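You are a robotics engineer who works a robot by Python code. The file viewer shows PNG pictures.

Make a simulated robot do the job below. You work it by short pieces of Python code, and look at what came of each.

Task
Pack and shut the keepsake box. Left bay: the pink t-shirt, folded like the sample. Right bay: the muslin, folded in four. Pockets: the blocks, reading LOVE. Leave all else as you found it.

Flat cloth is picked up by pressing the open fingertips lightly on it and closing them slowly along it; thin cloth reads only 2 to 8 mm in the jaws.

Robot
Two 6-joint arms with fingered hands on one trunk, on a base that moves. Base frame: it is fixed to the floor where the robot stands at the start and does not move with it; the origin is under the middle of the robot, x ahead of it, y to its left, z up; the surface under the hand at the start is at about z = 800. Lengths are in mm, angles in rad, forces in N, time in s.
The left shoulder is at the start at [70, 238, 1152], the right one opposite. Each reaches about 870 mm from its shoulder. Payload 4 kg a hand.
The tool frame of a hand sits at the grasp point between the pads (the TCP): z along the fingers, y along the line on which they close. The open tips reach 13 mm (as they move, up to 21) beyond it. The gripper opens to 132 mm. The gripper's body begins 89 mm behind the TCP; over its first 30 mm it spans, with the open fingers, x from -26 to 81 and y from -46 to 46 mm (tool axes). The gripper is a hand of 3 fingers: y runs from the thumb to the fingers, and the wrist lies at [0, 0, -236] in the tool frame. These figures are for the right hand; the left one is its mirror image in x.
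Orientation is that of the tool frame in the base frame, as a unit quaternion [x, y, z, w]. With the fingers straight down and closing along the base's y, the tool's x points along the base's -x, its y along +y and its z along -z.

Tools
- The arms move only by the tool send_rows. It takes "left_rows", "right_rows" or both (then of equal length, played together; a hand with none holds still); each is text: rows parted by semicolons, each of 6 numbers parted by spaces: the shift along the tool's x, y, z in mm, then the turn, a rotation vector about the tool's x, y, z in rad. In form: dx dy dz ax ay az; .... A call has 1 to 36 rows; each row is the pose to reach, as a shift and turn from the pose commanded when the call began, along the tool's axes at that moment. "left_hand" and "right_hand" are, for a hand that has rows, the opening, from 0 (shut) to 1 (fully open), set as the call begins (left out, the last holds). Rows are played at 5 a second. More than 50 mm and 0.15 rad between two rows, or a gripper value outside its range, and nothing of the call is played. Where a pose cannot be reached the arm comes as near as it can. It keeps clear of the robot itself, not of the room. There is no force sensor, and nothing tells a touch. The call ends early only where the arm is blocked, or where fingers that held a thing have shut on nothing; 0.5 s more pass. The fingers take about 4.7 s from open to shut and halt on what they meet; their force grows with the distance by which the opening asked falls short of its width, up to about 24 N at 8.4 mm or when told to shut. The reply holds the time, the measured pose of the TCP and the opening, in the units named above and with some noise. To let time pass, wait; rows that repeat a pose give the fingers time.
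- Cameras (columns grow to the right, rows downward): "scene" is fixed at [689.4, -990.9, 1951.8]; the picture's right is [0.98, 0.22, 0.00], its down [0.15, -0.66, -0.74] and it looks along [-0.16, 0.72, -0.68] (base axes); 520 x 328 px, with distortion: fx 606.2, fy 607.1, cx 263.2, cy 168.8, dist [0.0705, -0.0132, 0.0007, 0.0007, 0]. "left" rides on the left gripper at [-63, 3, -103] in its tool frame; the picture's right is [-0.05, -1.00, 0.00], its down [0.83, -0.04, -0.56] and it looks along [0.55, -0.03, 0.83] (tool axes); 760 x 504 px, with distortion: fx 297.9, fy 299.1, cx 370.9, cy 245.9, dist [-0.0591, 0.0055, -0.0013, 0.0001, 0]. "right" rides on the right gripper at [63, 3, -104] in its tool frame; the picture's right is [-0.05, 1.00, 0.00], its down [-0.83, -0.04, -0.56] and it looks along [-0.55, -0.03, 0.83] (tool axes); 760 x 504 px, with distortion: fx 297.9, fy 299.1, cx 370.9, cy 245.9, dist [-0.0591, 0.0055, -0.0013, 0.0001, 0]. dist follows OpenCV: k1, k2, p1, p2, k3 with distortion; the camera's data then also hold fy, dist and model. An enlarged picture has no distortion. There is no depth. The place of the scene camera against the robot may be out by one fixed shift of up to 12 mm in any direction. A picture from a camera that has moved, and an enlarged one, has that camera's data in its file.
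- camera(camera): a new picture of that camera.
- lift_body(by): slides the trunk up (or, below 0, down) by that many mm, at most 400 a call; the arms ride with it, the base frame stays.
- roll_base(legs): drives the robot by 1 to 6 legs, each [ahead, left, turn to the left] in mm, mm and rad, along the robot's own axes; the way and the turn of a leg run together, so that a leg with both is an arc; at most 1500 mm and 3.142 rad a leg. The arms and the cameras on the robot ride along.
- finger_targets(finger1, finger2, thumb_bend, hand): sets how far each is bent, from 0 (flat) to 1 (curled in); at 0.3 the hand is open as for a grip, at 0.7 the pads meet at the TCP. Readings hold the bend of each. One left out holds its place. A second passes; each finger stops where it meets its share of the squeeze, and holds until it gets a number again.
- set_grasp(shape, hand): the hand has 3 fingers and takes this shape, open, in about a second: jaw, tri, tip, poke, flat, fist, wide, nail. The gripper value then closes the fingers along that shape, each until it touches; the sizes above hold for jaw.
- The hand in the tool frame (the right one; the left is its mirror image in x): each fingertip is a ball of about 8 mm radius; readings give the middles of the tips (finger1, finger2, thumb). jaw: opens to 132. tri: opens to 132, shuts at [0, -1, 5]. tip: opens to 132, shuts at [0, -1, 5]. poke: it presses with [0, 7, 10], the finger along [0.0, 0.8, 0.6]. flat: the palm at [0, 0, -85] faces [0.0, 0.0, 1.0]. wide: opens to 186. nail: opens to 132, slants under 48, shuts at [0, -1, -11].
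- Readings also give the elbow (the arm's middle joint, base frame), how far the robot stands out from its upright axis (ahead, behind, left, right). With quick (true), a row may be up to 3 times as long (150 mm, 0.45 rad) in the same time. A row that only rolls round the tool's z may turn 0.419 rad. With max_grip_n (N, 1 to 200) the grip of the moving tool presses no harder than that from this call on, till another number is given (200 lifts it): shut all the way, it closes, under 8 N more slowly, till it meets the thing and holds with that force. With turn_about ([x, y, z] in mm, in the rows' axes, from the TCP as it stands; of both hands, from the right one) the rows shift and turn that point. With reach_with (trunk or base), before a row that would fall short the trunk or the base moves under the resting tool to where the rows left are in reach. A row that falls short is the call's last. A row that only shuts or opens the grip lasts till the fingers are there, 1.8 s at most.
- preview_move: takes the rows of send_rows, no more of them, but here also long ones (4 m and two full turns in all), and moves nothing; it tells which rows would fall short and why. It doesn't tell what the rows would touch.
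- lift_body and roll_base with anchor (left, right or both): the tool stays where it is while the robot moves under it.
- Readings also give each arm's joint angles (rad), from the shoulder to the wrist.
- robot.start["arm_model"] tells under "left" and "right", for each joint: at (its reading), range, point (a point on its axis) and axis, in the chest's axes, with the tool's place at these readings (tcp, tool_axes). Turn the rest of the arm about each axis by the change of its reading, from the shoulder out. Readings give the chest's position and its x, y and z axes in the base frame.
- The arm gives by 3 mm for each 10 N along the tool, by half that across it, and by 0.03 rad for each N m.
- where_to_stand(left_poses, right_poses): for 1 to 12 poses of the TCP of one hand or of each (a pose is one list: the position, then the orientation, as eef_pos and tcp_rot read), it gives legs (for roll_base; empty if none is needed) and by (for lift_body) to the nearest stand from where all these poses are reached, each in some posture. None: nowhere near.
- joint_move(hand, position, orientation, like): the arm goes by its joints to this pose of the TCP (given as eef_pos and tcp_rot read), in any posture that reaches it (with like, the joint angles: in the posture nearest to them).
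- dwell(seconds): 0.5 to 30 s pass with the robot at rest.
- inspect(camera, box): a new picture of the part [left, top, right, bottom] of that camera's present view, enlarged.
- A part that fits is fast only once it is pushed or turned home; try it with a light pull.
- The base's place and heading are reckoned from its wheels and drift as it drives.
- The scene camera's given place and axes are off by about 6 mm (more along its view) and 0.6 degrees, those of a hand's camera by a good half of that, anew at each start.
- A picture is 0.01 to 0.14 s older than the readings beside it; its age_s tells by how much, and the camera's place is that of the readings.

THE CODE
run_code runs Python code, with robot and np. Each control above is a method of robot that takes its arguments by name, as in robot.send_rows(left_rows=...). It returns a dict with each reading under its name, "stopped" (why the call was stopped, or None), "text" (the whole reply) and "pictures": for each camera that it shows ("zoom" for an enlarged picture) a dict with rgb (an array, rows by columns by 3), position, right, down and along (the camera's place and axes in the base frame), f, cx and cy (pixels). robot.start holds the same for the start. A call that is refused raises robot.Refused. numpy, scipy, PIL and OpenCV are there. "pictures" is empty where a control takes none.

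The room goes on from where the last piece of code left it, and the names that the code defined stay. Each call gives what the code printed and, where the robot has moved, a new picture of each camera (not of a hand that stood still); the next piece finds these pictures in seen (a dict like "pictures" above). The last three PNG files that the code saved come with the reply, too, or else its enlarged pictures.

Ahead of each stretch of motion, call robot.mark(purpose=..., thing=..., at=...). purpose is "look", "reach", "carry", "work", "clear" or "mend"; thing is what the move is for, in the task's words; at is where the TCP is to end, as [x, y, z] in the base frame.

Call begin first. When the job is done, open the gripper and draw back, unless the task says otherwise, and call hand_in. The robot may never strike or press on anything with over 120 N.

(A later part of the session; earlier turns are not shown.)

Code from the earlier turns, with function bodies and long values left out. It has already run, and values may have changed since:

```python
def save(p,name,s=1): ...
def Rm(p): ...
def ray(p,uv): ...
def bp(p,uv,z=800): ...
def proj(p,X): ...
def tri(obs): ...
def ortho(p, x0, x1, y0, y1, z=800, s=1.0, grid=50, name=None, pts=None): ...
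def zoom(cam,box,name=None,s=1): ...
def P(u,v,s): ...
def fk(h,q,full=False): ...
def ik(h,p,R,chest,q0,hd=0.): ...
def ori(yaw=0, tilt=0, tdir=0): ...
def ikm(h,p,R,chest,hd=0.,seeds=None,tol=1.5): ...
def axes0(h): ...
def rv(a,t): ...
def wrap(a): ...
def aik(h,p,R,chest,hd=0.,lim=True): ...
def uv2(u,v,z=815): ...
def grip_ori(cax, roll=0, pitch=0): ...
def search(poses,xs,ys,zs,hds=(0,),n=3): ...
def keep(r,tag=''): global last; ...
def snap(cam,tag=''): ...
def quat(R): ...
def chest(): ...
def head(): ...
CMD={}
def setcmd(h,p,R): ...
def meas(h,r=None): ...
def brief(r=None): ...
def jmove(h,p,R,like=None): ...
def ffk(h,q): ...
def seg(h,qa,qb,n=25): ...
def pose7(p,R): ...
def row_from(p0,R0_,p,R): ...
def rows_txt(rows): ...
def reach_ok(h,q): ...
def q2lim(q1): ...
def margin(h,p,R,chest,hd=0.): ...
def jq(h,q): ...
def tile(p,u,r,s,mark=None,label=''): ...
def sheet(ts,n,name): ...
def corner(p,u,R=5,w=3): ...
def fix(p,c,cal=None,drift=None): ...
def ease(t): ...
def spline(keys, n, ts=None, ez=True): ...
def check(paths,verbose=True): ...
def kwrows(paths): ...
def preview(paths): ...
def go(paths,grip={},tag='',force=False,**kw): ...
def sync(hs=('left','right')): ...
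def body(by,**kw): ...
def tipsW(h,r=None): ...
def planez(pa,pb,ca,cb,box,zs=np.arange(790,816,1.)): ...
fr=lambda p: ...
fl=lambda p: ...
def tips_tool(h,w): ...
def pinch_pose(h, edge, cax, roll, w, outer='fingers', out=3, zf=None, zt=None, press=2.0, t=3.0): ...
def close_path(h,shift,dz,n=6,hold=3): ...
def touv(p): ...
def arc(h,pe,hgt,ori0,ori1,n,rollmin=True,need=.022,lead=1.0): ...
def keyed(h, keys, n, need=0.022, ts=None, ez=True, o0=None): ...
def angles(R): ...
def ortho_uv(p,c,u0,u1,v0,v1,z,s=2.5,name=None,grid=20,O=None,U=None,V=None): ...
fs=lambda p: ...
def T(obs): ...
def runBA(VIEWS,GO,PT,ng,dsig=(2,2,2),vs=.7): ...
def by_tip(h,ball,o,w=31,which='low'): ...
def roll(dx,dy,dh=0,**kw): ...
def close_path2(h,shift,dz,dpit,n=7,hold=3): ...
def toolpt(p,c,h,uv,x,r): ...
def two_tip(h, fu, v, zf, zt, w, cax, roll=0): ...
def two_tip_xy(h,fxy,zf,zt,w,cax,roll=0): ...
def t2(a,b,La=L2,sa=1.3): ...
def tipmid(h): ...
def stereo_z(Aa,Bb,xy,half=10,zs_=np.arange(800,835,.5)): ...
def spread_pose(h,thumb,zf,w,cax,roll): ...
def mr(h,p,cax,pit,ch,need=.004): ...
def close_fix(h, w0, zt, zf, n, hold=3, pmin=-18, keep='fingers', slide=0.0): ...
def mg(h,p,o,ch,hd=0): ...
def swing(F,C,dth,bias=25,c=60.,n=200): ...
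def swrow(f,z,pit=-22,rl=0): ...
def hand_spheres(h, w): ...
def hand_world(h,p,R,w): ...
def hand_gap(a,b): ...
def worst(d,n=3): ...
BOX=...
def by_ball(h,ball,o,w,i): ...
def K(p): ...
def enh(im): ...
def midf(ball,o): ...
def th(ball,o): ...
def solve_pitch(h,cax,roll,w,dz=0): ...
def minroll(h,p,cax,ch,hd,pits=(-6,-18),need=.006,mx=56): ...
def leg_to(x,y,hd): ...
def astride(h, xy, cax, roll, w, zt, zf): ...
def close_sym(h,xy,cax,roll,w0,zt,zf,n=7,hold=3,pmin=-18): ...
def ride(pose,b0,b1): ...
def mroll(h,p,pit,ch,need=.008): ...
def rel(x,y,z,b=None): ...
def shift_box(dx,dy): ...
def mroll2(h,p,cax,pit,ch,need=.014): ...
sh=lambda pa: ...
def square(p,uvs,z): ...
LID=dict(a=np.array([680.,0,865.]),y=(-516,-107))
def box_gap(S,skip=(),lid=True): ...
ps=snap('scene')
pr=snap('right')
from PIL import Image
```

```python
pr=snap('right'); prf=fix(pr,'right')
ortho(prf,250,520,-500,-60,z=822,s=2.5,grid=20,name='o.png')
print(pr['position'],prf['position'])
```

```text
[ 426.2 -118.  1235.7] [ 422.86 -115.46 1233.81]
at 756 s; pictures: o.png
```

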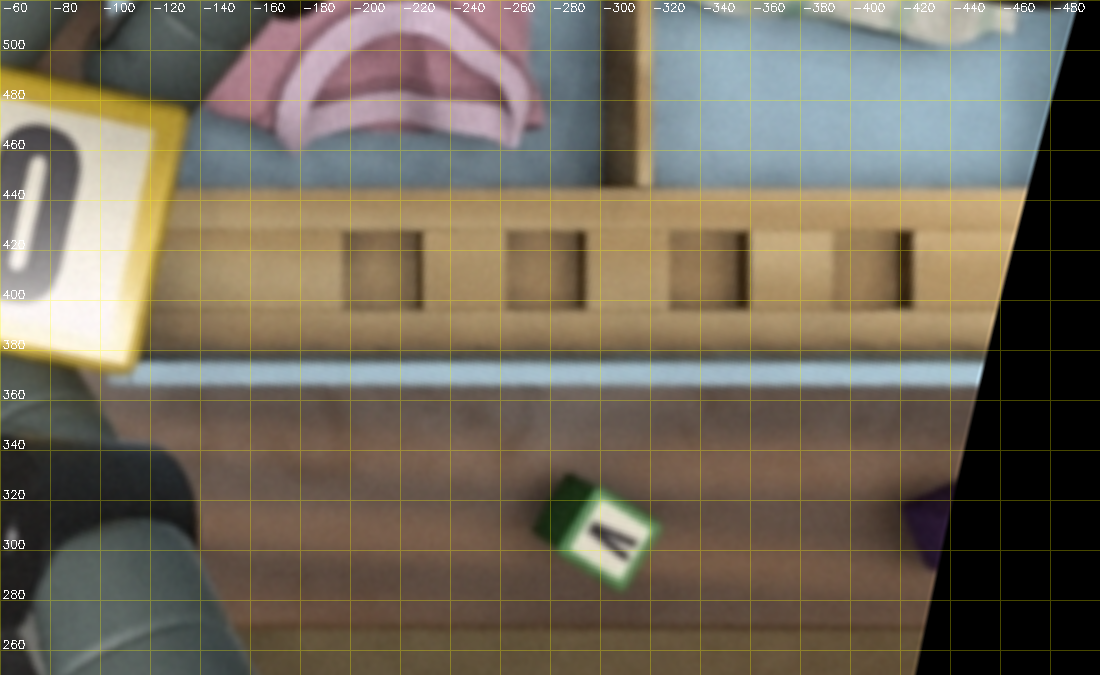

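```python
shift_box(-2.5,-6)
print(BOX['front'],BOX['rail'])
h='right'
print(angles(CMD[h][1]), CMD[h][0])
pth=keyed(h,[(np.array([318,-195,900.]),(-3,35,0)),(np.array([305,-205,845.]),(0,35,0)),(np.array([305,-205,824.5]),(0,35,0))],12,need=None)
for p,R in pth:
    print(np.round(p), np.round(angles(R),1), margin(h,p,R,chest(),head()), box_gap(hand_world(h,p,R,30)))
p,R=pth[-1]
for w in (40,50,60): print(w, box_gap(hand_world(h,p,R,w)))
print(preview({h:pth}))
```

```text
((372.5, 380.5), (-517, -109), (801, 864.5)) ((380.5, 442.5), (-517, -109), (801, 822))
[-11.81  36.69   0.24] [ 426.  -106.2 1114.3]
[ 418. -113. 1103.] [-11.5  36.5   0.2] (0.049, array([ 0.11,  0.21,  0.  ,  2.2 ,  0.92, -1.96,  0.71])) {'left': 219.1, 'right': 412.9, 'front': 226.3, 'back': 316.1, 'div': 302.2, 'rail': 261.4, 'floor': 276.4, 'table': 282.1, 'lid': 273.3}
[ 406. -123. 1087.] [-11.   36.3   0.2] (0.117, array([ 0.04,  0.27,  0.  ,  2.21,  0.96, -1.89,  0.69])) {'left': 203.2, 'right': 394.4, 'front': 207.6, 'back': 313.4, 'div': 283.5, 'rail': 244.9, 'floor': 259.9, 'table': 265.6, 'lid': 280.0}
[ 392. -135. 1065.] [-10.2  36.    0.1] (0.205, array([-0.04,  0.35,  0.  ,  2.21,  1.  , -1.8 ,  0.65])) {'left': 183.1, 'right': 370.9, 'front': 183.7, 'back': 310.8, 'div': 260.5, 'rail': 223.4, 'floor': 238.4, 'table': 244.1, 'lid': 287.6}
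[ 377. -147. 1039.] [-9.2 35.7  0.1] (0.306, array([-0.13,  0.42,  0.  ,  2.2 ,  1.03, -1.7 ,  0.59])) {'left': 160.1, 'right': 343.8, 'front': 155.9, 'back': 306.8, 'div': 234.7, 'rail': 197.4, 'floor': 212.4, 'table': 218.1, 'lid': 295.2}
[ 361. -160. 1009.] [-8.  35.4  0.1] (0.35, array([-0.21,  0.48,  0.  ,  2.16,  1.05, -1.6 ,  0.51])) {'left': 135.9, 'right': 314.7, 'front': 125.5, 'back': 304.0, 'div': 207.7, 'rail': 167.9, 'floor': 182.9, 'table': 188.6, 'lid': 301.7}
[ 346. -172.  978.] [-6.6 35.2  0. ] (0.403, array([-0.28,  0.51,  0.  ,  2.11,  1.06, -1.52,  0.41])) {'left': 113.0, 'right': 285.5, 'front': 93.9, 'back': 302.9, 'div': 180.5, 'rail': 136.8, 'floor': 151.4, 'table': 157.1, 'lid': 306.5}
[ 333. -183.  946.] [-5.2 35.1  0. ] (0.474, array([-0.33,  0.51,  0.  ,  2.04,  1.06, -1.46,  0.3 ])) {'left': 93.4, 'right': 258.0, 'front': 63.6, 'back': 303.8, 'div': 156.6, 'rail': 106.8, 'floor': 120.3, 'table': 124.9, 'lid': 309.6}
[ 323. -191.  914.] [-3.7 35.   0. ] (0.482, array([-0.36,  0.49,  0.  ,  1.96,  1.06, -1.42,  0.19])) {'left': 78.3, 'right': 233.8, 'front': 39.1, 'back': 303.9, 'div': 137.6, 'rail': 80.4, 'floor': 91.9, 'table': 93.8, 'lid': 311.0}
[ 313. -199.  886.] [-2.1 35.  -0. ] (0.457, array([-0.37,  0.47,  0.  ,  1.87,  1.05, -1.4 ,  0.08])) {'left': 73.9, 'right': 213.8, 'front': 26.0, 'back': 305.5, 'div': 121.6, 'rail': 60.6, 'floor': 68.6, 'table': 65.4, 'lid': 312.8}
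[ 307. -204.  861.] [-0.4 35.  -0. ] (0.431, array([-0.36,  0.44,  0.  ,  1.79,  1.04, -1.38, -0.02])) {'left': 77.6, 'right': 198.4, 'front': 17.9, 'back': 307.9, 'div': 110.7, 'rail': 48.7, 'floor': 52.4, 'table': 40.5, 'lid': 315.4}
[ 305. -205.  840.] [ 0. 35. -0.] (0.408, array([-0.34,  0.41,  0.  ,  1.71,  1.02, -1.37, -0.08])) {'left': 79.3, 'right': 189.3, 'front': 11.6, 'back': 307.9, 'div': 103.9, 'rail': 35.4, 'floor': 40.0, 'table': 19.6, 'lid': 315.5}
[ 305. -205.  824.] [ 0. 35. -0.] (0.39, array([-0.33,  0.39,  0.  ,  1.65,  1.01, -1.35, -0.13])) {'left': 79.3, 'right': 179.8, 'front': 9.8, 'back': 307.8, 'div': 100.6, 'rail': 28.8, 'floor': 28.5, 'table': 3.8, 'lid': 315.4}
40 {'left': 76.9, 'right': 179.8, 'front': 6.8, 'back': 304.8, 'div': 98.2, 'rail': 24.4, 'floor': 25.1, 'table': 3.8, 'lid': 312.4}
50 {'left': 74.8, 'right': 179.8, 'front': 3.8, 'back': 301.8, 'div': 95.9, 'rail': 20.0, 'floor': 21.9, 'table': 3.8, 'lid': 309.4}
60 {'left': 72.8, 'right': 179.8, 'front': 0.8, 'back': 298.8, 'div': 93.6, 'rail': 15.7, 'floor': 19.1, 'table': 3.8, 'lid': 306.4}
True
at 756 s; pictures: scene
```

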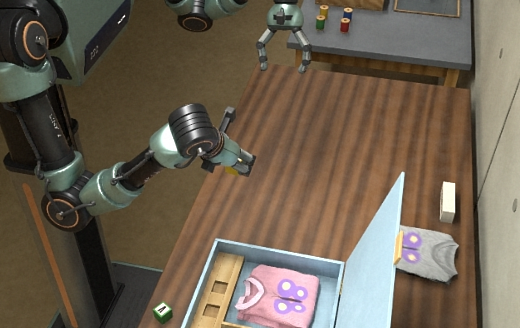

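```python
pth=keyed(h,[(np.array([310,-195,900.]),(-10,35,0)),(np.array([298,-205,845.]),(-10,35,0)),(np.array([298,-205,824.8]),(-10,35,0))],13,need=None)
print([round(min(v for k,v in box_gap(hand_world(h,p,R,30)).items() if k!='table'),1) for p,R in pth])
print([round(margin(h,p,R,chest(),head())[0],2) for p,R in pth])
p,R=pth[-1]
for w in (40,50,60): print(w, box_gap(hand_world(h,p,R,w))['front'])
robot.mark(purpose="carry", thing="O block", at=[298,-205,825])
go({h:pth},tag='O down')
```

```text
[220.9, 207.6, 190.6, 167.7, 141.1, 112.7, 84.4, 59.3, 41.9, 31.9, 28.7, 24.8, 21.5]
[0.04, 0.1, 0.19, 0.28, 0.3, 0.33, 0.38, 0.45, 0.49, 0.47, 0.45, 0.43, 0.41]
40 18.6
50 15.7
60 12.6
right n 13 min margin 0.044 at 0 step 34.4 0.007
t 758.7 stopped stopped in row 10 (right hand): the held thing left the tool; the commanded pose is now the measured one base [2.3, 20.4, -0.005] chest [4.7, 19.4, 1413.5]
  left [ 455.2  260.6 1121.5] w 80.7 err [-0.1 -1.5  0.4] [ 1. -1.  0.] q [0.281, 0.546, 0.0, 2.03, 1.131, -1.97, 0.506] tips [[-11.7, 47.8, 5.6], [11.9, 48.4, 4.2], [-0.4, -49.0, 5.1]]
  right [ 311.9 -194.4  905.3] w 6.6 err [0. 0. 0.] [0. 0. 0.] q [-0.457, 0.527, 0.0, 1.993, 1.061, -1.276, 0.269] tips [[11.7, 12.1, 4.9], [-12.4, 11.2, 4.9], [-0.7, -11.5, 3.9]]
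at 759 s; pictures: scene, right
```

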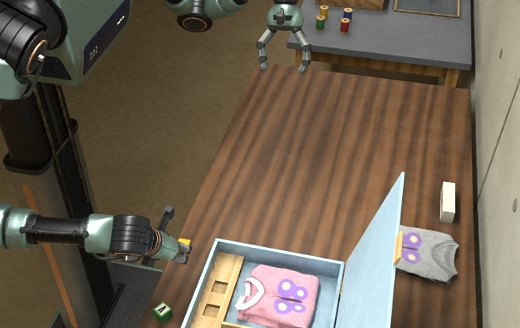

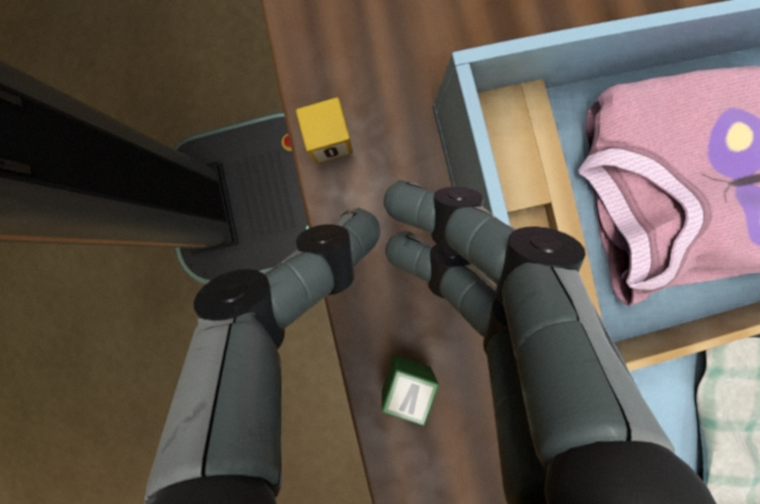

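```python
pr=snap('right'); prf=fix(pr,'right')
zO=zoom('right',[270,75,390,185],'z1.png',1)
zs=zoom('scene',[160,215,220,275],'z2.png',1)
ortho(prf,240,400,-340,-60,z=831.3,s=4,grid=20,name='o.png')
print(zO['rgb'].shape, zs['rgb'].shape)
```

```text
(505, 760, 3) (327, 520, 3)
at 759 s; pictures: z1.png, z2.png, o.png
```

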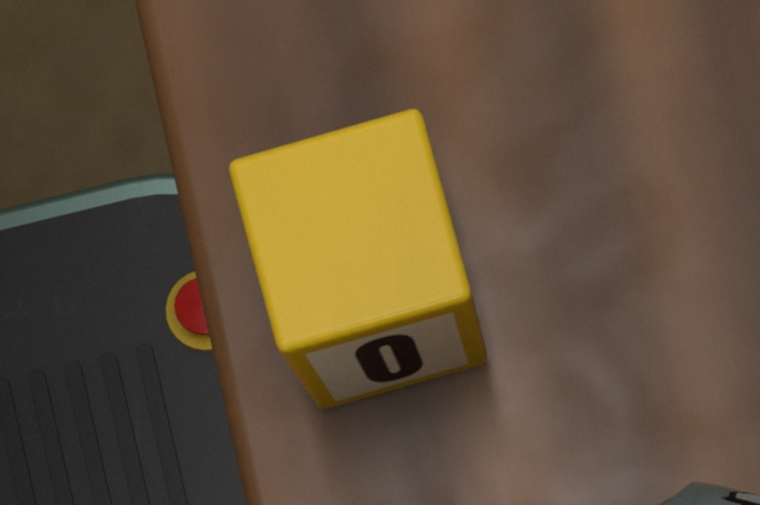

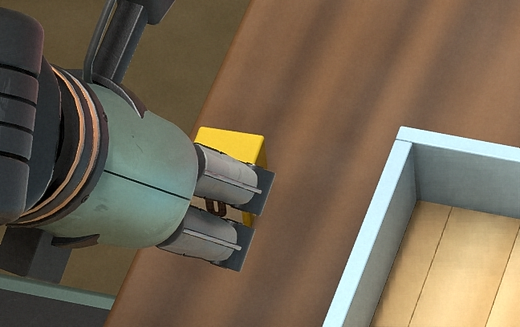

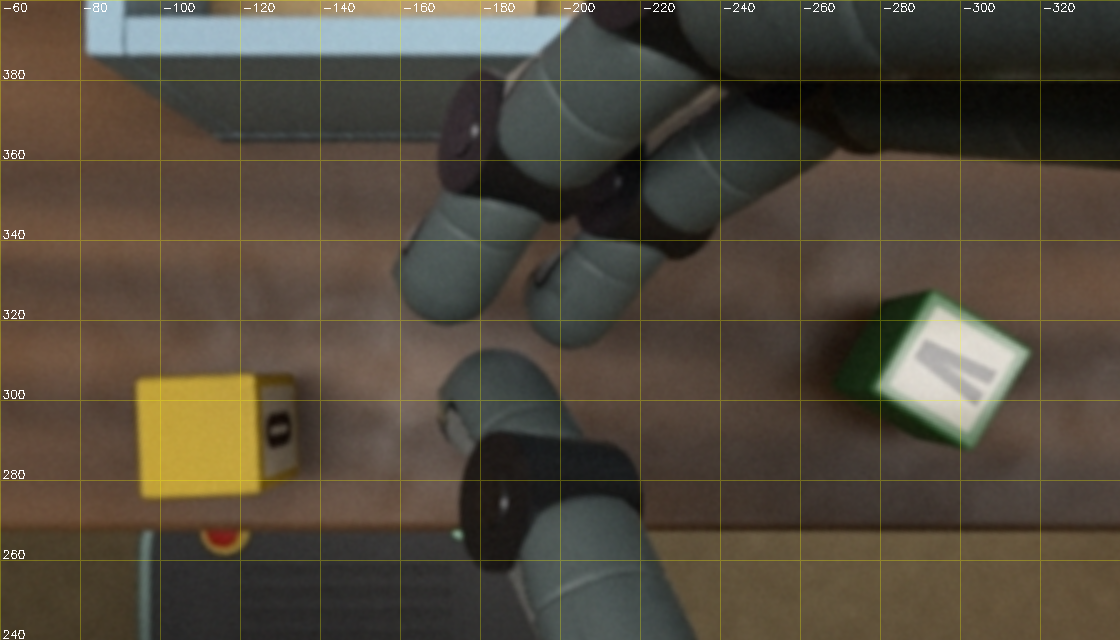

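```python
zf=fix(zO,'right')
print(square(zf,[(230,162),(420,108),(470,298),(278,353)],831.3))
res=[]
ch=chest()
for rl in (-45,-35):
  print('roll',rl)
  for (x,y) in [(300,-150),(300,-190),(300,-225),(320,-225),(300,-378),(340,-50),(420,-40)]:
    row=[]
    for cax in range(-150,181,30):
        R=grip_ori(cax,rl,0); p=np.array([x,y,819.])-4.8*R[:,2]
        m=margin(h,p,R,ch,head())[0]
        g=box_gap(hand_world(h,p,R,42))
        gm=min(v for k,v in g.items() if k!='table')
        row.append('%5.2f/%3d'%(m,gm))
    print((x,y),' '.join(row))
print(list(range(-150,181,30)))
R=grip_ori(2.5,45,0); p=np.array([291,-109.5,819.])-4.8*R[:,2]
print(margin(h,p,R,ch,head()), box_gap(hand_world(h,p,R,55)))
```

```text
(array([ 291.21, -110.06]), np.float64(2.1), array([29.4, 29.4, 29.6, 29.6]))
roll -45
(300, -150)  0.25/ -8  0.02/ -3 -0.04/ -4 -0.14/-11 -0.30/ -5 -0.44/ 11 -0.49/ 28 -0.38/ 42 -0.11/ 55  0.22/ 49 -0.03/ 32  0.09/  7
(300, -190)  0.25/ -8  0.01/ -3 -0.05/ -4 -0.07/-11 -0.24/ -5 -0.37/ 11 -0.40/ 28 -0.26/ 42  0.04/ 55  0.36/ 49 -0.07/ 32  0.13/  7
(300, -225)  0.25/ -8  0.01/ -3 -0.05/ -4 -0.00/-11 -0.17/-13 -0.29/ 11 -0.31/ 28 -0.14/ 42  0.18/ 55  0.38/ 49 -0.13/ 32  0.18/  7
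(320, -225)  0.24/-19  0.03/-12 -0.02/-12  0.01/-11 -0.15/-19 -0.28/ -8 -0.29/  8 -0.13/ 22  0.18/ 35  0.42/ 29 -0.10/ 12  0.18/-12
(300, -378)  0.13/ -8  0.11/ -3  0.04/ -4  0.07/-11  0.19/-13  0.12/ 11  0.20/ 28  0.42/ 42  0.35/ 55 -0.04/ 49  0.22/ 32  0.20/  7
(340, -50)  0.11/  0  0.02/-20 -0.04/ -2 -1.00/ 15 -0.32/ 30 -0.50/ 42 -0.59/ 57 -0.58/ 49 -0.41/ 35 -0.14/ 20 -0.00/ -7  0.04/ -2
(420, -40)  0.14/-12 -1.00/-16 -1.00/  7 -1.00/ 24 -1.00/ 38 -1.00/ 51 -0.50/ 45 -0.51/ 30 -0.38/  3 -0.13/ -7  0.06/ -6  0.04/ -7
roll -35
(300, -150)  0.28/ -1  0.06/  2  0.00/  9 -0.16/ -2 -0.32/ -2 -0.44/ 11 -0.49/ 26 -0.39/ 40 -0.14/ 54  0.15/ 49  0.19/ 29 -0.04/  7
(300, -190)  0.29/ -1  0.06/  2 -0.01/  9 -0.07/ -2 -0.23/ -2 -0.35/ 11 -0.38/ 26 -0.24/ 40  0.03/ 54  0.32/ 49  0.19/ 29 -0.02/  7
(300, -225)  0.31/ -1  0.07/  2 -0.01/  9  0.01/ -2 -0.15/ -6 -0.26/ 11 -0.27/ 26 -0.11/ 40  0.18/ 54  0.46/ 49  0.17/ 29  0.01/  7
(320, -225)  0.29/-11  0.08/-11  0.01/ -5  0.01/-12 -0.13/-11 -0.24/ -8 -0.25/  6 -0.10/ 20  0.18/ 34  0.45/ 29  0.17/  9  0.01/-12
(300, -378)  0.23/ -1  0.15/  2  0.07/  9  0.11/ -2  0.27/ -6  0.23/ 11  0.31/ 26  0.45/ 40  0.38/ 54  0.40/ 49 -0.09/ 29  0.28/  7
(340, -50)  0.03/ -1 -0.05/-11 -0.15/ -2 -0.27/ 13 -0.41/ 29 -0.53/ 40 -0.62/ 56 -0.62/ 49 -0.47/ 35 -0.23/ 17 -0.02/ -5 -0.04/ 10
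(420, -40)  0.05/ -5  0.04/ -8 -1.00/  7 -1.00/ 22 -1.00/ 37 -0.41/ 50 -0.51/ 45 -0.52/ 26 -0.40/  3 -0.20/ -4 -0.02/ -2 -0.06/  7
[-150, -120, -90, -60, -30, 0, 30, 60, 90, 120, 150, 180]
(0.335, array([-0.31,  0.18,  0.  ,  1.6 ,  0.97, -1.4 , -0.23])) {'left': 20.0, 'right': 214.6, 'front': 14.3, 'back': 312.3, 'div': 138.6, 'rail': 28.7, 'floor': 26.4, 'table': 0.6, 'lid': 320.3}
at 759 s; pictures: none, as the robot has not moved
```

```python
print(last['text'] if isinstance(last,dict) else last)
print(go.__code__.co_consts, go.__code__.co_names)
```

```text
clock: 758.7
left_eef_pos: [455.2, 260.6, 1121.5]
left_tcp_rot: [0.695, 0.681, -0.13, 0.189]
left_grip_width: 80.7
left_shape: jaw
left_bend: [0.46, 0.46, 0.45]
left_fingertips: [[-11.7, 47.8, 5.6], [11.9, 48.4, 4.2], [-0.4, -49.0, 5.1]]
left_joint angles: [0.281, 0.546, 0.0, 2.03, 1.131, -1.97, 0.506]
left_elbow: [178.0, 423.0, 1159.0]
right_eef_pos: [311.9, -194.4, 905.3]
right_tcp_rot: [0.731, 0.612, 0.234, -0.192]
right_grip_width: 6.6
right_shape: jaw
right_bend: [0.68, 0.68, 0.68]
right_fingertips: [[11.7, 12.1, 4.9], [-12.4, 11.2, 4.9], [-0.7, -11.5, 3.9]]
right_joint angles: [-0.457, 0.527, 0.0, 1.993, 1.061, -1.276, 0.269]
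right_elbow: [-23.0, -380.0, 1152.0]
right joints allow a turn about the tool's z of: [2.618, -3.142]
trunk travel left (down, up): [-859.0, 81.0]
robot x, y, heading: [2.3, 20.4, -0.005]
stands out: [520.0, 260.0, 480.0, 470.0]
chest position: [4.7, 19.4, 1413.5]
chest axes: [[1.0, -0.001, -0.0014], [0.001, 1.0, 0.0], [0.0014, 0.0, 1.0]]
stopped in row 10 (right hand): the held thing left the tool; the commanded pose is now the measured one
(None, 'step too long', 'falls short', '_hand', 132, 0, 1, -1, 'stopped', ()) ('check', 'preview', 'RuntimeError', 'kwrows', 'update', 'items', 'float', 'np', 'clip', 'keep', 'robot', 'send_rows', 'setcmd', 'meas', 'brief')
at 759 s; pictures: none, as the robot has not moved
```

```python
Rg=grip_ori(2.1,40,0); cO=np.array([291.2,-110.0,816.3])
pg=cO+np.array([0,0,2.6])-4.8*Rg[:,2]
pre=pg-38*Rg[:,2]
pth=keyed(h,[(pre,(2.1,40,0))],8,need=None)
print(pg,pre,[round(min(v for k,v in box_gap(hand_world(h,p,R,50)).items()),1) for p,R in pth])
robot.mark(purpose="mend", thing="O block", at=[float(v) for v in pg])
go({h:pth},{h:50},tag='to O')
pr=snap('right'); prf=fix(pr,'right')
zO=zoom('right',[290,140,480,290],'z1.png',1)
```

```text
[ 291.31 -113.08  822.58] [ 292.21 -137.49  851.69] [31.5, 29.4, 27.0, 22.2, 19.6, 19.5, 19.4, 19.4]
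right n 8 min margin 0.402 at 7 step 13.3 0.038
t 760.9 stopped None base [2.3, 20.4, -0.005] chest [4.9, 19.9, 1413.5]
  left [ 455.3  260.9 1121.5] w 80.7 err [ 0.  -1.2  0.4] [ 1. -1.  0.] q [0.281, 0.546, 0.0, 2.03, 1.131, -1.97, 0.506] tips [[-11.7, 47.8, 5.6], [11.9, 48.4, 4.2], [-0.4, -49.0, 5.1]]
  right [ 291.8 -137.   851.5] w 49.5 err [-0.41  0.49 -0.19] [1. 1. 3.] q [-0.365, 0.251, 0.0, 1.778, 0.944, -1.438, -0.096] tips [[12.0, 33.4, 5.7], [-11.9, 33.0, 5.3], [0.1, -33.9, 3.5]]
at 761 s; pictures: scene, right, z1.png
```

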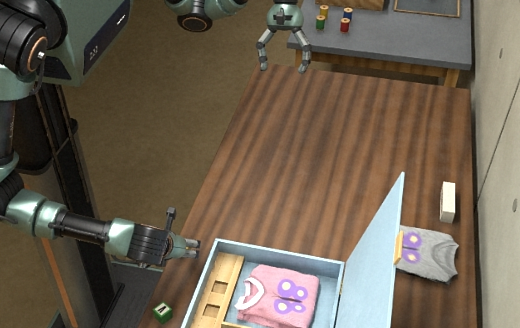

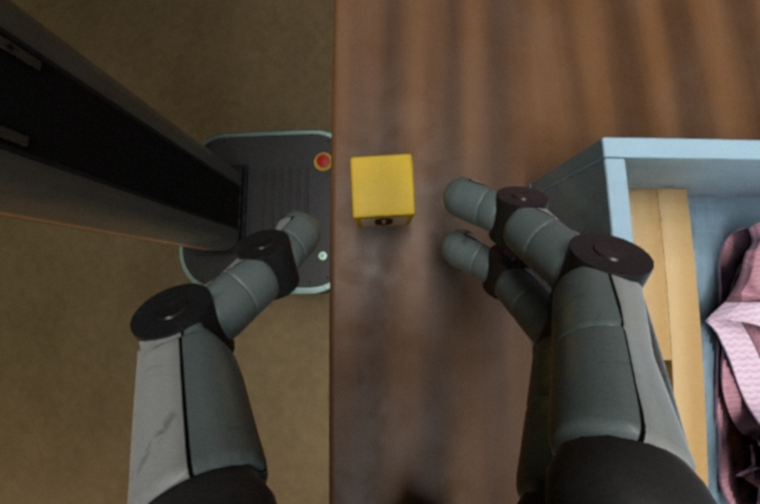

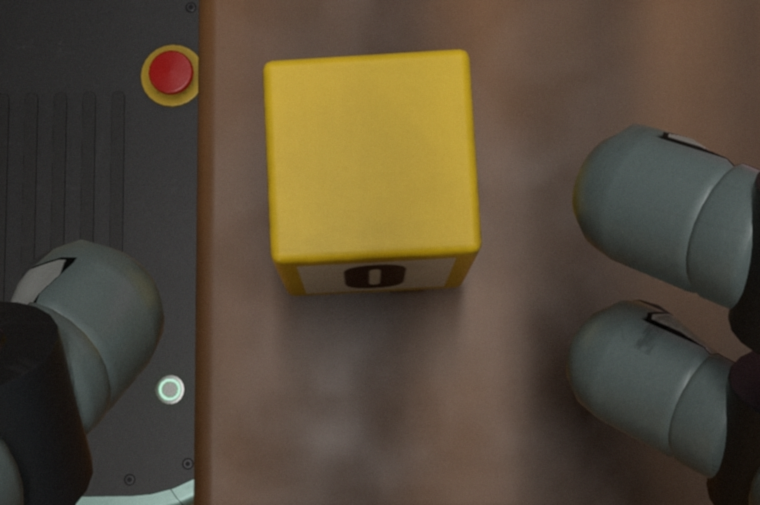

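```python
import cv2
zf=fix(zO,'right')
print('fixed',square(zf,[(263,61),(469,49),(480,252),(272,264)],831.3))
print('raw  ',square(zO,[(263,61),(469,49),(480,252),(272,264)],831.3))
tw=np.array(tipsW('right')); print(tw)
im=zO['rgb'].copy()
for pp,col in ((zO,(255,0,0)),(zf,(0,255,0))):
    for t in tw:
        uv=np.array(proj(pp,t)).ravel(); d=np.dot(t-np.array(pp['position']),pp['along']); rr=pp['f']*8/d
        cv2.circle(im,(int(uv[0]),int(uv[1])),int(rr),col,1); print(np.round(uv,1),round(rr,1))
Image.fromarray(im).resize((1520,1010),Image.LANCZOS).save('z1.png')
```

```text
fixed (array([ 291.74, -110.11]), np.float64(2.4), array([29.9, 29.9, 29.5, 30. ]))
raw   (array([ 295.8 , -110.26]), np.float64(2.6), array([30.4, 30.4, 30. , 30.6]))
[[ 324.67 -122.84  854.83]
 [ 324.99 -141.39  839.76]
 [ 257.83 -136.01  848.91]]
[613.3 193.5] 66.8
[592.2 360.7] 60.2
[ 72.2 313.5] 63.2
[652.4 195.9] 68.1
[627.4 365.1] 61.2
[100.  319.3] 64.3
at 761 s; pictures: z1.png
```

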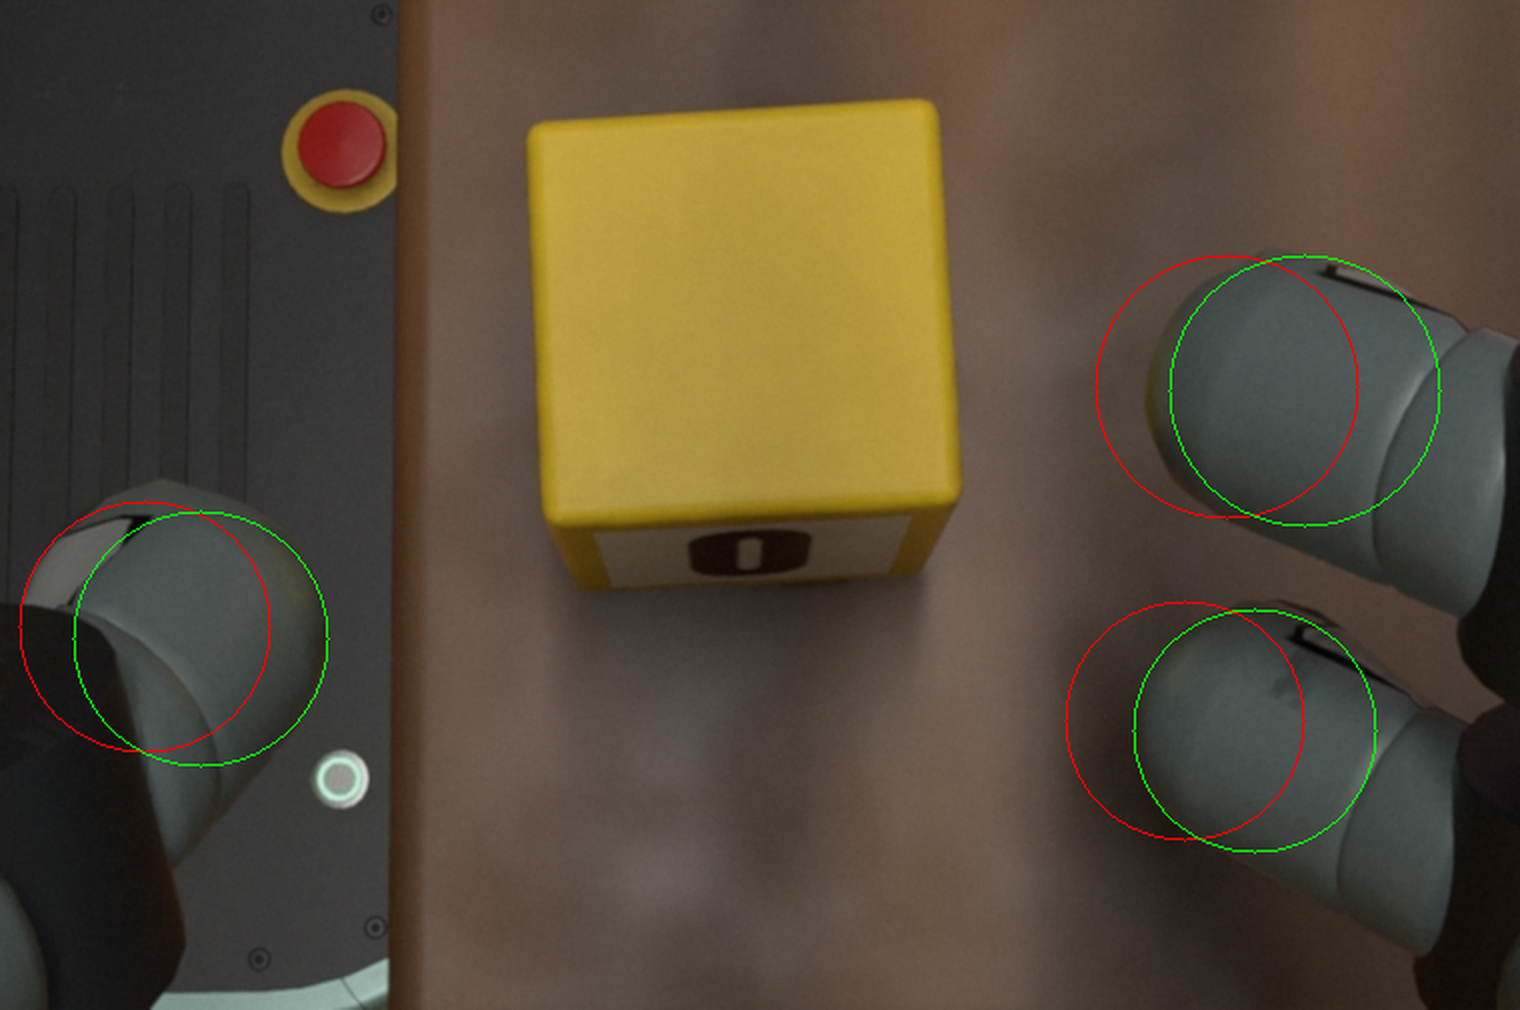

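```python
Rg=grip_ori(2.4,40,0); cO=np.array([291.7,-110.1,816.3])
pg=cO+np.array([0,0,2.9])-4.8*Rg[:,2]
pth=keyed(h,[(pg,(2.4,40,0))],4,need=None)
go({h:pth},tag='in')
go({h:[(pg,Rg)]*2},{h:0},tag='shut',max_grip_n=15)
zO=zoom('right',[290,140,480,290],'z1.png',1)
```

```text
right n 4 min margin 0.302 at 3 step 11.8 0.002
t 762.2 stopped None base [2.3, 20.4, -0.005] chest [4.9, 20.1, 1413.5]
  left [ 455.3  261.1 1121.4] w 80.7 err [ 0.  -1.   0.3] [ 1. -1.  0.] q [0.281, 0.546, 0.0, 2.03, 1.131, -1.97, 0.506] tips [[-11.7, 47.8, 5.6], [11.9, 48.4, 4.2], [-0.4, -49.0, 5.1]]
  right [ 291.9 -112.7  823.1] w 49.5 err [0.07 0.48 0.22] [-1. -0. -4.] q [-0.339, 0.148, 0.0, 1.682, 0.853, -1.41, -0.166] tips [[12.0, 33.4, 5.7], [-11.9, 33.0, 5.3], [0.1, -33.9, 3.5]]
right n 2 min margin 0.302 at 0 step 0.0 0.0
t 764.1 stopped None base [2.3, 20.4, -0.005] chest [4.9, 19.9, 1413.5]
  left [ 455.3  261.  1121.4] w 80.7 err [ 0.  -1.1  0.3] [ 1. -1.  0.] q [0.281, 0.546, 0.0, 2.03, 1.131, -1.97, 0.506] tips [[-11.7, 47.8, 5.6], [11.9, 48.4, 4.2], [-0.4, -49.0, 5.1]]
  right [ 291.5 -112.9  823. ] w 25.7 err [-0.33  0.28  0.12] [ 0.  1. -4.] q [-0.339, 0.148, 0.0, 1.682, 0.853, -1.41, -0.164] tips [[11.7, 20.5, 5.7], [-12.2, 21.4, 5.4], [-0.1, -21.2, 4.3]]
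at 764 s; pictures: scene, right, z1.png
```

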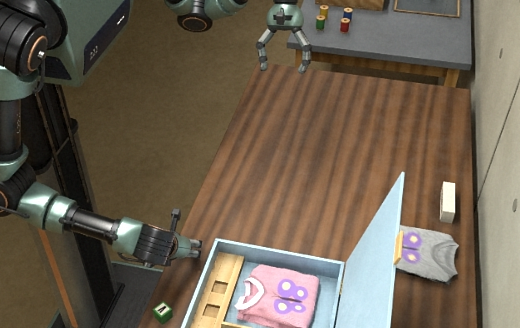

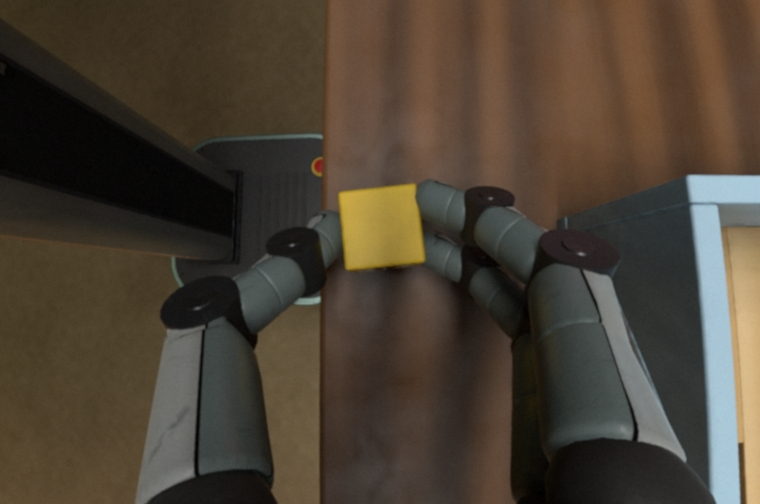

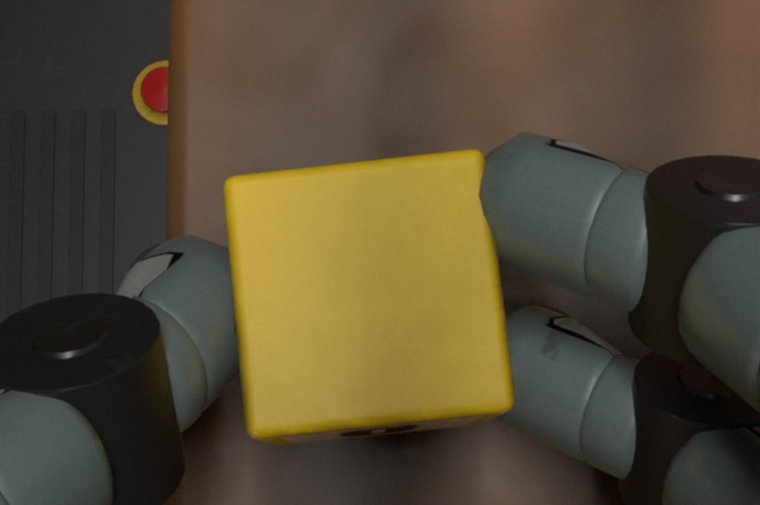

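```python
import time
def ymask(p):
    a=p['rgb'].astype(float); return (a[...,0]>120)&(a[...,1]>100)&(a[...,2]<0.5*a[...,1])
def yrect(p):
    m=ymask(p).astype(np.uint8); n,l,s,c=cv2.connectedComponentsWithStats(m); k=1+np.argmax(s[1:,4])
    pts=np.argwhere(l==k)[:,::-1].astype(np.float32); r=cv2.minAreaRect(pts); return np.round(r[0],1),np.round(r[1],1),round(r[2],2),np.round(c[k],2)
print(yrect(zO))
for i in range(2):
    time.sleep(1.2)
    r=robot.inspect(camera='right',box=[290,140,480,290]); print(r.get('clock'),yrect(r['pictures']['zoom']), r.get('right_fingertips'))
```

```text
(array([367. , 292.8]), array([263.2, 264.2]), 83.66, array([365.82, 292.34]))
None (array([367. , 292.6]), array([262.4, 263.6]), 83.66, array([365.77, 292.03])) None
None (array([367. , 292.8]), array([263.2, 264.2]), 83.7, array([365.81, 292.39])) None
at 764 s; pictures: 1110_zoom.png, 1111_zoom.png
```

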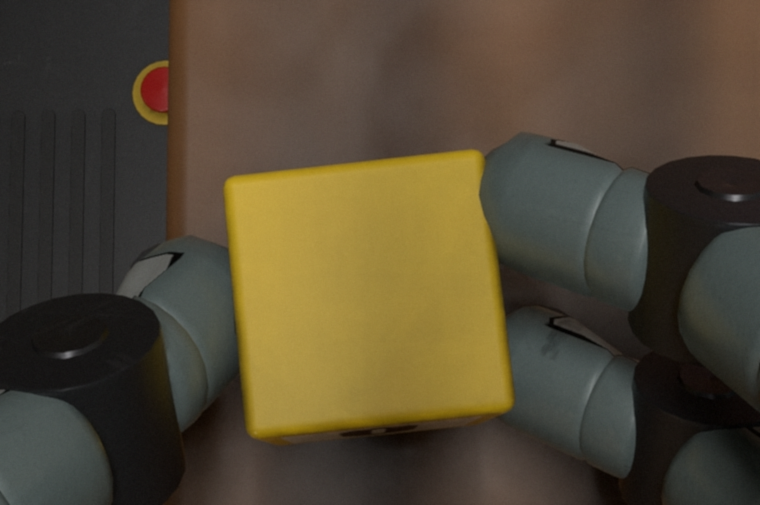

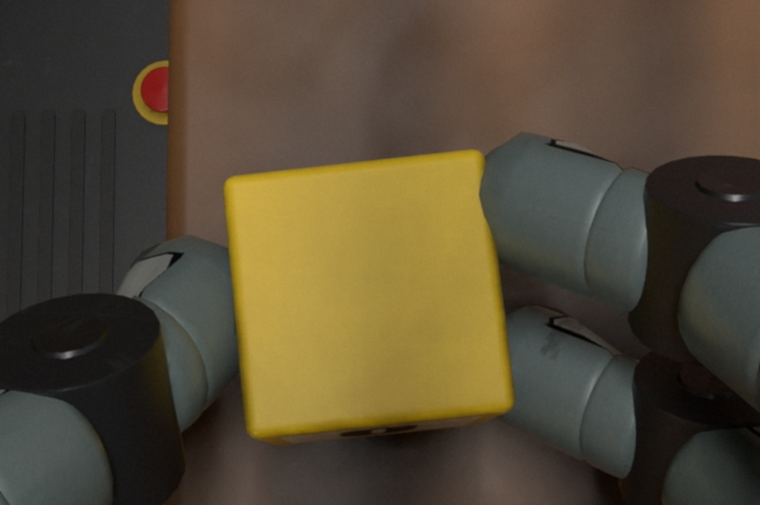

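```python
cb_tool=Rg.T@(cO-pg); Rb_tool=Rg.T@np.array([[np.cos(.1),-np.sin(.1),0],[np.sin(.1),np.cos(.1),0],[0,0,1]])
corners=np.array([[a,b,c] for a in(-15,15) for b in(-15,15) for c in (-15,15)],float)
def blk_world(p,R,cb=None,Rb=None):
    cb=cb_tool if cb is None else cb; Rb=Rb_tool if Rb is None else Rb
    return p+(R@(cb[:,None]+Rb@corners.T)).T
of=(102,-40,0); Rf=grip_ori(*of); pf=np.array([308,-218,820.3])-Rf@cb_tool
print(cb_tool,pf, 'face normal',Rf@Rb_tool@np.array([0,-1,0]),'lowest',blk_world(pf,Rf)[:,2].min())
pth=keyed(h,[(pg+np.array([2,-8,22]),(5,38,0)),(np.array([303,-185,850.]),(50,8,0)),(pf+np.array([0,0,20]),(98,-36,0)),(pf,of)],30,need=None,ts=[0.13,0.5,0.87,1.0]) if False else None
try:
    pth=keyed(h,[(pg+np.array([2,-8,22]),(5,38,0)),(np.array([303,-185,850.]),(50,8,0)),(pf+np.array([0,0,20]),(98,-36,0)),(pf,of)],30,need=None,ts=[0,0.15,0.5,0.85,1.0])
except Exception as e:
    print('ts0',e)
    pth=keyed(h,[(pg+np.array([2,-8,22]),(5,38,0)),(np.array([303,-185,850.]),(50,8,0)),(pf+np.array([0,0,20]),(98,-36,0)),(pf,of)],30,need=None,ts=[0.15,0.5,0.85,1.0])
from scipy.spatial.transform import Rotation as Rot_
prev=CMD[h]
for p,R in pth:
    g=box_gap(hand_world(h,p,R,26))
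    print(np.round(p), np.round(angles(R)), round(margin(h,p,R,chest(),head())[0],2), 'gap',min(v for k,v in g.items() if k!='table'),'tab',g['table'],'blk',round(blk_world(p,R)[:,2].min()-801.3,1),'drot',round(np.linalg.norm(Rot_.from_matrix(prev[1].T@R).as_rotvec()),3)); prev=(p,R)
print(preview({h:pth}))
```

```text
[-1.86 -0.    7.02] [ 302.19 -219.24  824.48] face normal [0.16 0.09 0.98] lowest 802.0901412667477
[ 292. -113.  826.] [ 2. 40. -0.] 0.3 gap 22.3 tab 4.4 blk 2.8 drot 0.001
[ 292. -114.  829.] [ 3. 40. -0.] 0.31 gap 22.1 tab 8.0 blk 6.3 drot 0.003
[ 292. -115.  833.] [ 3. 40. -0.] 0.31 gap 21.6 tab 12.0 blk 10.3 drot 0.006
[ 293. -116.  838.] [ 3. 39. -0.] 0.31 gap 21.2 tab 16.3 blk 14.4 drot 0.009
[ 293. -118.  841.] [ 4. 39. -0.] 0.32 gap 21.1 tab 20.3 blk 18.2 drot 0.013
[ 294. -120.  844.] [ 5. 38. -0.] 0.32 gap 21.1 tab 23.2 blk 20.9 drot 0.017
[ 294. -123.  845.] [ 6. 37. -0.] 0.32 gap 20.6 tab 24.5 blk 21.8 drot 0.025
[ 295. -128.  846.] [ 8. 36. -0.] 0.32 gap 19.4 tab 25.6 blk 22.2 drot 0.05
[ 296. -134.  847.] [12. 34. -0.] 0.31 gap 18.2 tab 26.8 blk 22.4 drot 0.077
[ 298. -142.  848.] [17. 30. -0.] 0.29 gap 17.2 tab 28.0 blk 22.3 drot 0.102
[ 299. -151.  849.] [23. 27. -0.] 0.26 gap 16.6 tab 29.2 blk 22.1 drot 0.124
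[ 301. -160.  849.] [30. 22. -0.] 0.23 gap 16.6 tab 30.4 blk 21.7 drot 0.14
[ 302. -170.  850.] [37. 18. -0.] 0.19 gap 17.9 tab 31.6 blk 21.2 drot 0.148
[ 303. -178.  850.] [44. 13. -0.] 0.14 gap 20.4 tab 32.7 blk 20.8 drot 0.148
[ 303. -185.  850.] [50.  8. -0.] 0.1 gap 23.5 tab 33.7 blk 20.4 drot 0.138
[ 303. -191.  850.] [56.  3. -0.] 0.06 gap 27.9 tab 34.6 blk 20.0 drot 0.145
[ 303. -197.  850.] [64. -3. -0.] 0.03 gap 33.1 tab 34.2 blk 19.7 drot 0.165
[ 303. -203.  849.] [ 71. -10.  -0.] 0.01 gap 39.0 tab 32.5 blk 19.5 drot 0.173
[ 303. -208.  849.] [ 78. -17.  -0.] 0.03 gap 44.4 tab 30.7 blk 19.7 drot 0.169
[ 302. -212.  848.] [ 84. -23.  -0.] 0.08 gap 46.6 tab 28.9 blk 19.9 drot 0.155
[ 302. -216.  847.] [ 90. -28.  -0.] 0.14 gap 48.7 tab 27.3 blk 20.1 drot 0.131
[ 302. -218.  846.] [ 94. -32.  -0.] 0.2 gap 50.5 tab 25.8 blk 20.2 drot 0.102
[ 302. -219.  845.] [ 97. -35.  -0.] 0.23 gap 51.8 tab 24.4 blk 19.9 drot 0.07
[ 302. -219.  844.] [ 99. -37.  -0.] 0.26 gap 52.5 tab 23.0 blk 19.2 drot 0.039
[ 302. -219.  841.] [100. -38.  -0.] 0.27 gap 53.1 tab 20.3 blk 16.9 drot 0.029
[ 302. -219.  838.] [101. -39.  -0.] 0.28 gap 53.5 tab 16.6 blk 13.6 drot 0.023
[ 302. -219.  834.] [101. -39.  -0.] 0.28 gap 53.8 tab 12.6 blk 9.9 drot 0.017
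[ 302. -219.  830.] [102. -40.  -0.] 0.29 gap 54.0 tab 9.0 blk 6.4 drot 0.01
[ 302. -219.  827.] [102. -40.  -0.] 0.29 gap 54.1 tab 5.8 blk 3.3 drot 0.005
[ 302. -219.  824.] [102. -40.  -0.] 0.29 gap 54.1 tab 3.2 blk 0.8 drot 0.001
True
at 764 s; pictures: scene
```

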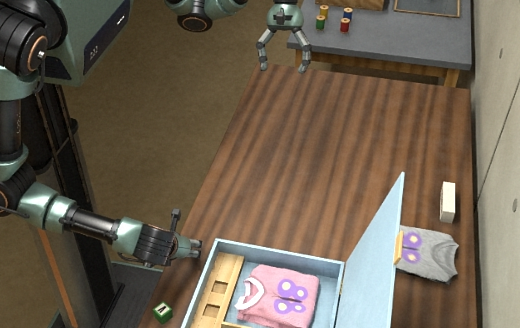

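```python
def sm(t,a=0.,b=1.):
    u=np.clip((t-a)/(b-a),0,1); return u*u*(3-2*u)
def trap(t,a=0.,b=1.,r=0.25):
    u=float(np.clip((t-a)/(b-a),0,1)); v=1/(1-r)
    if u<r: return v*u*u/(2*r)
    if u>1-r: return 1-v*(1-u)**2/(2*r)
    return v*(u-r/2)
def report(h,pth,w,blk=True):
    prev=CMD[h]; ms=[];gs=[];tb=[];bl=[];dr=[];dp=[]
    for p,R in pth:
        g=box_gap(hand_world(h,p,R,w)); ms.append(margin(h,p,R,chest(),head())[0]); gs.append(min(v for k,v in g.items() if k!='table')); tb.append(g['table'])
        if blk: bl.append(blk_world(p,R)[:,2].min()-801.3)
        dr.append(np.linalg.norm(Rot_.from_matrix(prev[1].T@R).as_rotvec())); dp.append(np.linalg.norm(p-prev[0])); prev=(p,R)
    print('margin',np.round(ms,2)); print('gap',np.round(gs)); print('table',np.round(tb)); 
    if blk: print('blk',np.round(bl))
    print('max step',round(max(dp),1),round(max(dr),3))
pf=np.array([308,-224,820.3])-Rf@cb_tool
n=28; pth=[]
for i in range(1,n+1):
    t=i/n
    cax=2.4+(102-2.4)*trap(t,0.06,0.80); rl=40-80*trap(t,0.15,0.92)
    xy=pg[:2]+(pf[:2]-pg[:2])*trap(t,0.06,0.72)
    z=pg[2]+(pf[2]-pg[2])*t+24*sm(t,0,0.18)*(1-sm(t,0.78,1.0))
    pth.append((np.array([*xy,z]),grip_ori(cax,rl,0)))
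report(h,pth,26)
```

```text
margin [0.3  0.31 0.31 0.32 0.33 0.33 0.32 0.26 0.21 0.18 0.18 0.14 0.11 0.09 0.08 0.09 0.12 0.17 0.22 0.26 0.3  0.32 0.32 0.32 0.32 0.32 0.31 0.31]
gap [22. 22. 22. 21. 20. 18. 16. 15. 17. 19. 22. 25. 29. 34. 38. 43. 47. 49. 51. 52. 53. 54. 54. 54. 54. 54. 54. 54.]
table [ 4. 10. 17. 23. 26. 26. 26. 27. 27. 28. 29. 30. 31. 32. 33. 32. 31. 30. 30. 29. 28. 28. 25. 20. 15.  9.  5.  3.]
blk [ 3.  8. 16. 22. 24. 24. 23. 22. 21. 20. 19. 19. 18. 18. 18. 18. 18. 19. 19. 20. 22. 23. 21. 17. 12.  7.  2.  1.]
max step 8.1 0.141
at 764 s; pictures: none, as the robot has not moved
```

```python
robot.mark(purpose="mend", thing="O block", at=[float(v) for v in pf])
go({h:pth},tag='turn O')
zO=zoom('right',[290,140,480,290],'z1.png',1)
```

```text
right n 28 min margin 0.081 at 14 step 8.1 0.141
t 770.1 stopped None base [2.3, 20.4, -0.005] chest [4.2, 19.9, 1413.5]
  left [ 455.2  261.  1121.4] w 80.7 err [-0.1 -1.1  0.3] [ 1. -1.  0.] q [0.283, 0.545, 0.0, 2.028, 1.129, -1.972, 0.504] tips [[-11.7, 47.8, 5.6], [11.9, 48.4, 4.2], [-0.4, -49.0, 5.1]]
  right [ 302.2 -224.8  824.3] w 25.7 err [ 0.01  0.44 -0.18] [-2.  2.  1.] q [-0.754, 0.155, 0.0, 1.906, 0.344, -0.468, -1.888] tips [[11.7, 20.5, 5.7], [-12.2, 21.4, 5.4], [-0.1, -21.2, 4.3]]
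at 770 s; pictures: scene, right, z1.png
```

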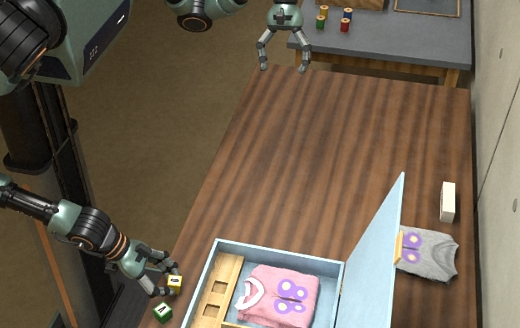

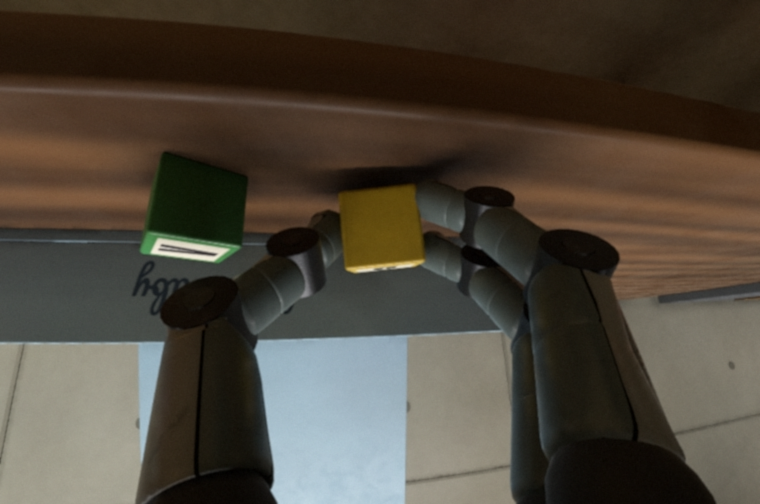

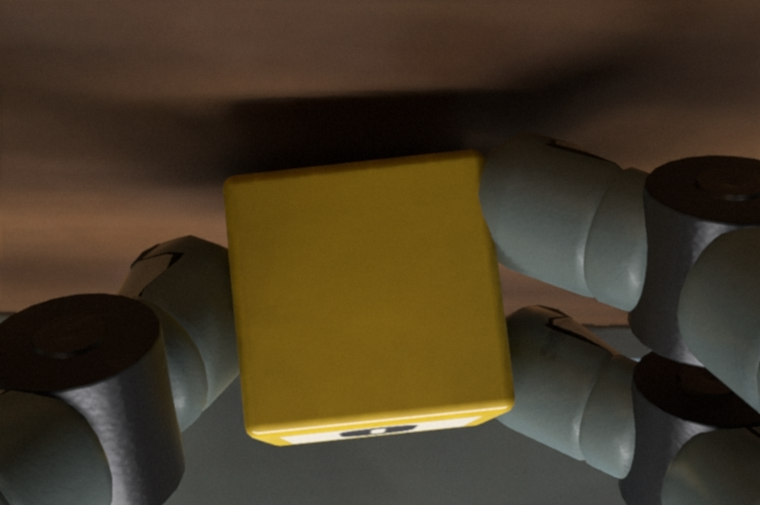

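```python
go({h:[(pf,Rf)]*2},{h:50},tag='let go')
ou=(102,0,0); Ru=grip_ori(*ou); pu=np.array([305.6,-224.5,831.3-6.5+4.8])
n=8; pth=[]
for i in range(1,n+1):
    t=i/n; s=trap(t,0,1,0.2); R=grip_ori(102,-40*(1-s),0)
    b0=pf+4.8*Rf[:,2]; b1=pu+4.8*Ru[:,2]
    pth.append((b0+(b1-b0)*s-4.8*R[:,2],R))
report(h,pth,50,blk=False)
zO=zoom('right',[290,140,480,290],'z1.png',1)
```

```text
right n 2 min margin 0.311 at 0 step 0.0 0.0
t 771.5 stopped None base [2.3, 20.4, -0.005] chest [4.2, 19.9, 1413.5]
  left [ 455.2  261.  1121.4] w 80.7 err [-0.1 -1.1  0.3] [ 1. -1.  0.] q [0.283, 0.545, 0.0, 2.028, 1.129, -1.972, 0.504] tips [[-11.7, 47.8, 5.6], [11.9, 48.4, 4.2], [-0.4, -49.0, 5.1]]
  right [ 301.9 -224.7  824.3] w 49.5 err [-0.29  0.54 -0.18] [-3.  2.  3.] q [-0.754, 0.155, 0.0, 1.906, 0.344, -0.469, -1.888] tips [[11.6, 33.0, 6.4], [-12.3, 32.6, 4.7], [0.0, -34.4, 4.7]]
margin [0.31 0.3  0.28 0.26 0.24 0.21 0.19 0.18]
gap [52. 52. 52. 52. 52. 50. 46. 45.]
table [ 4.  5.  7.  9. 11. 13. 14. 15.]
max step 1.0 0.109
at 772 s; pictures: scene, right, z1.png
```

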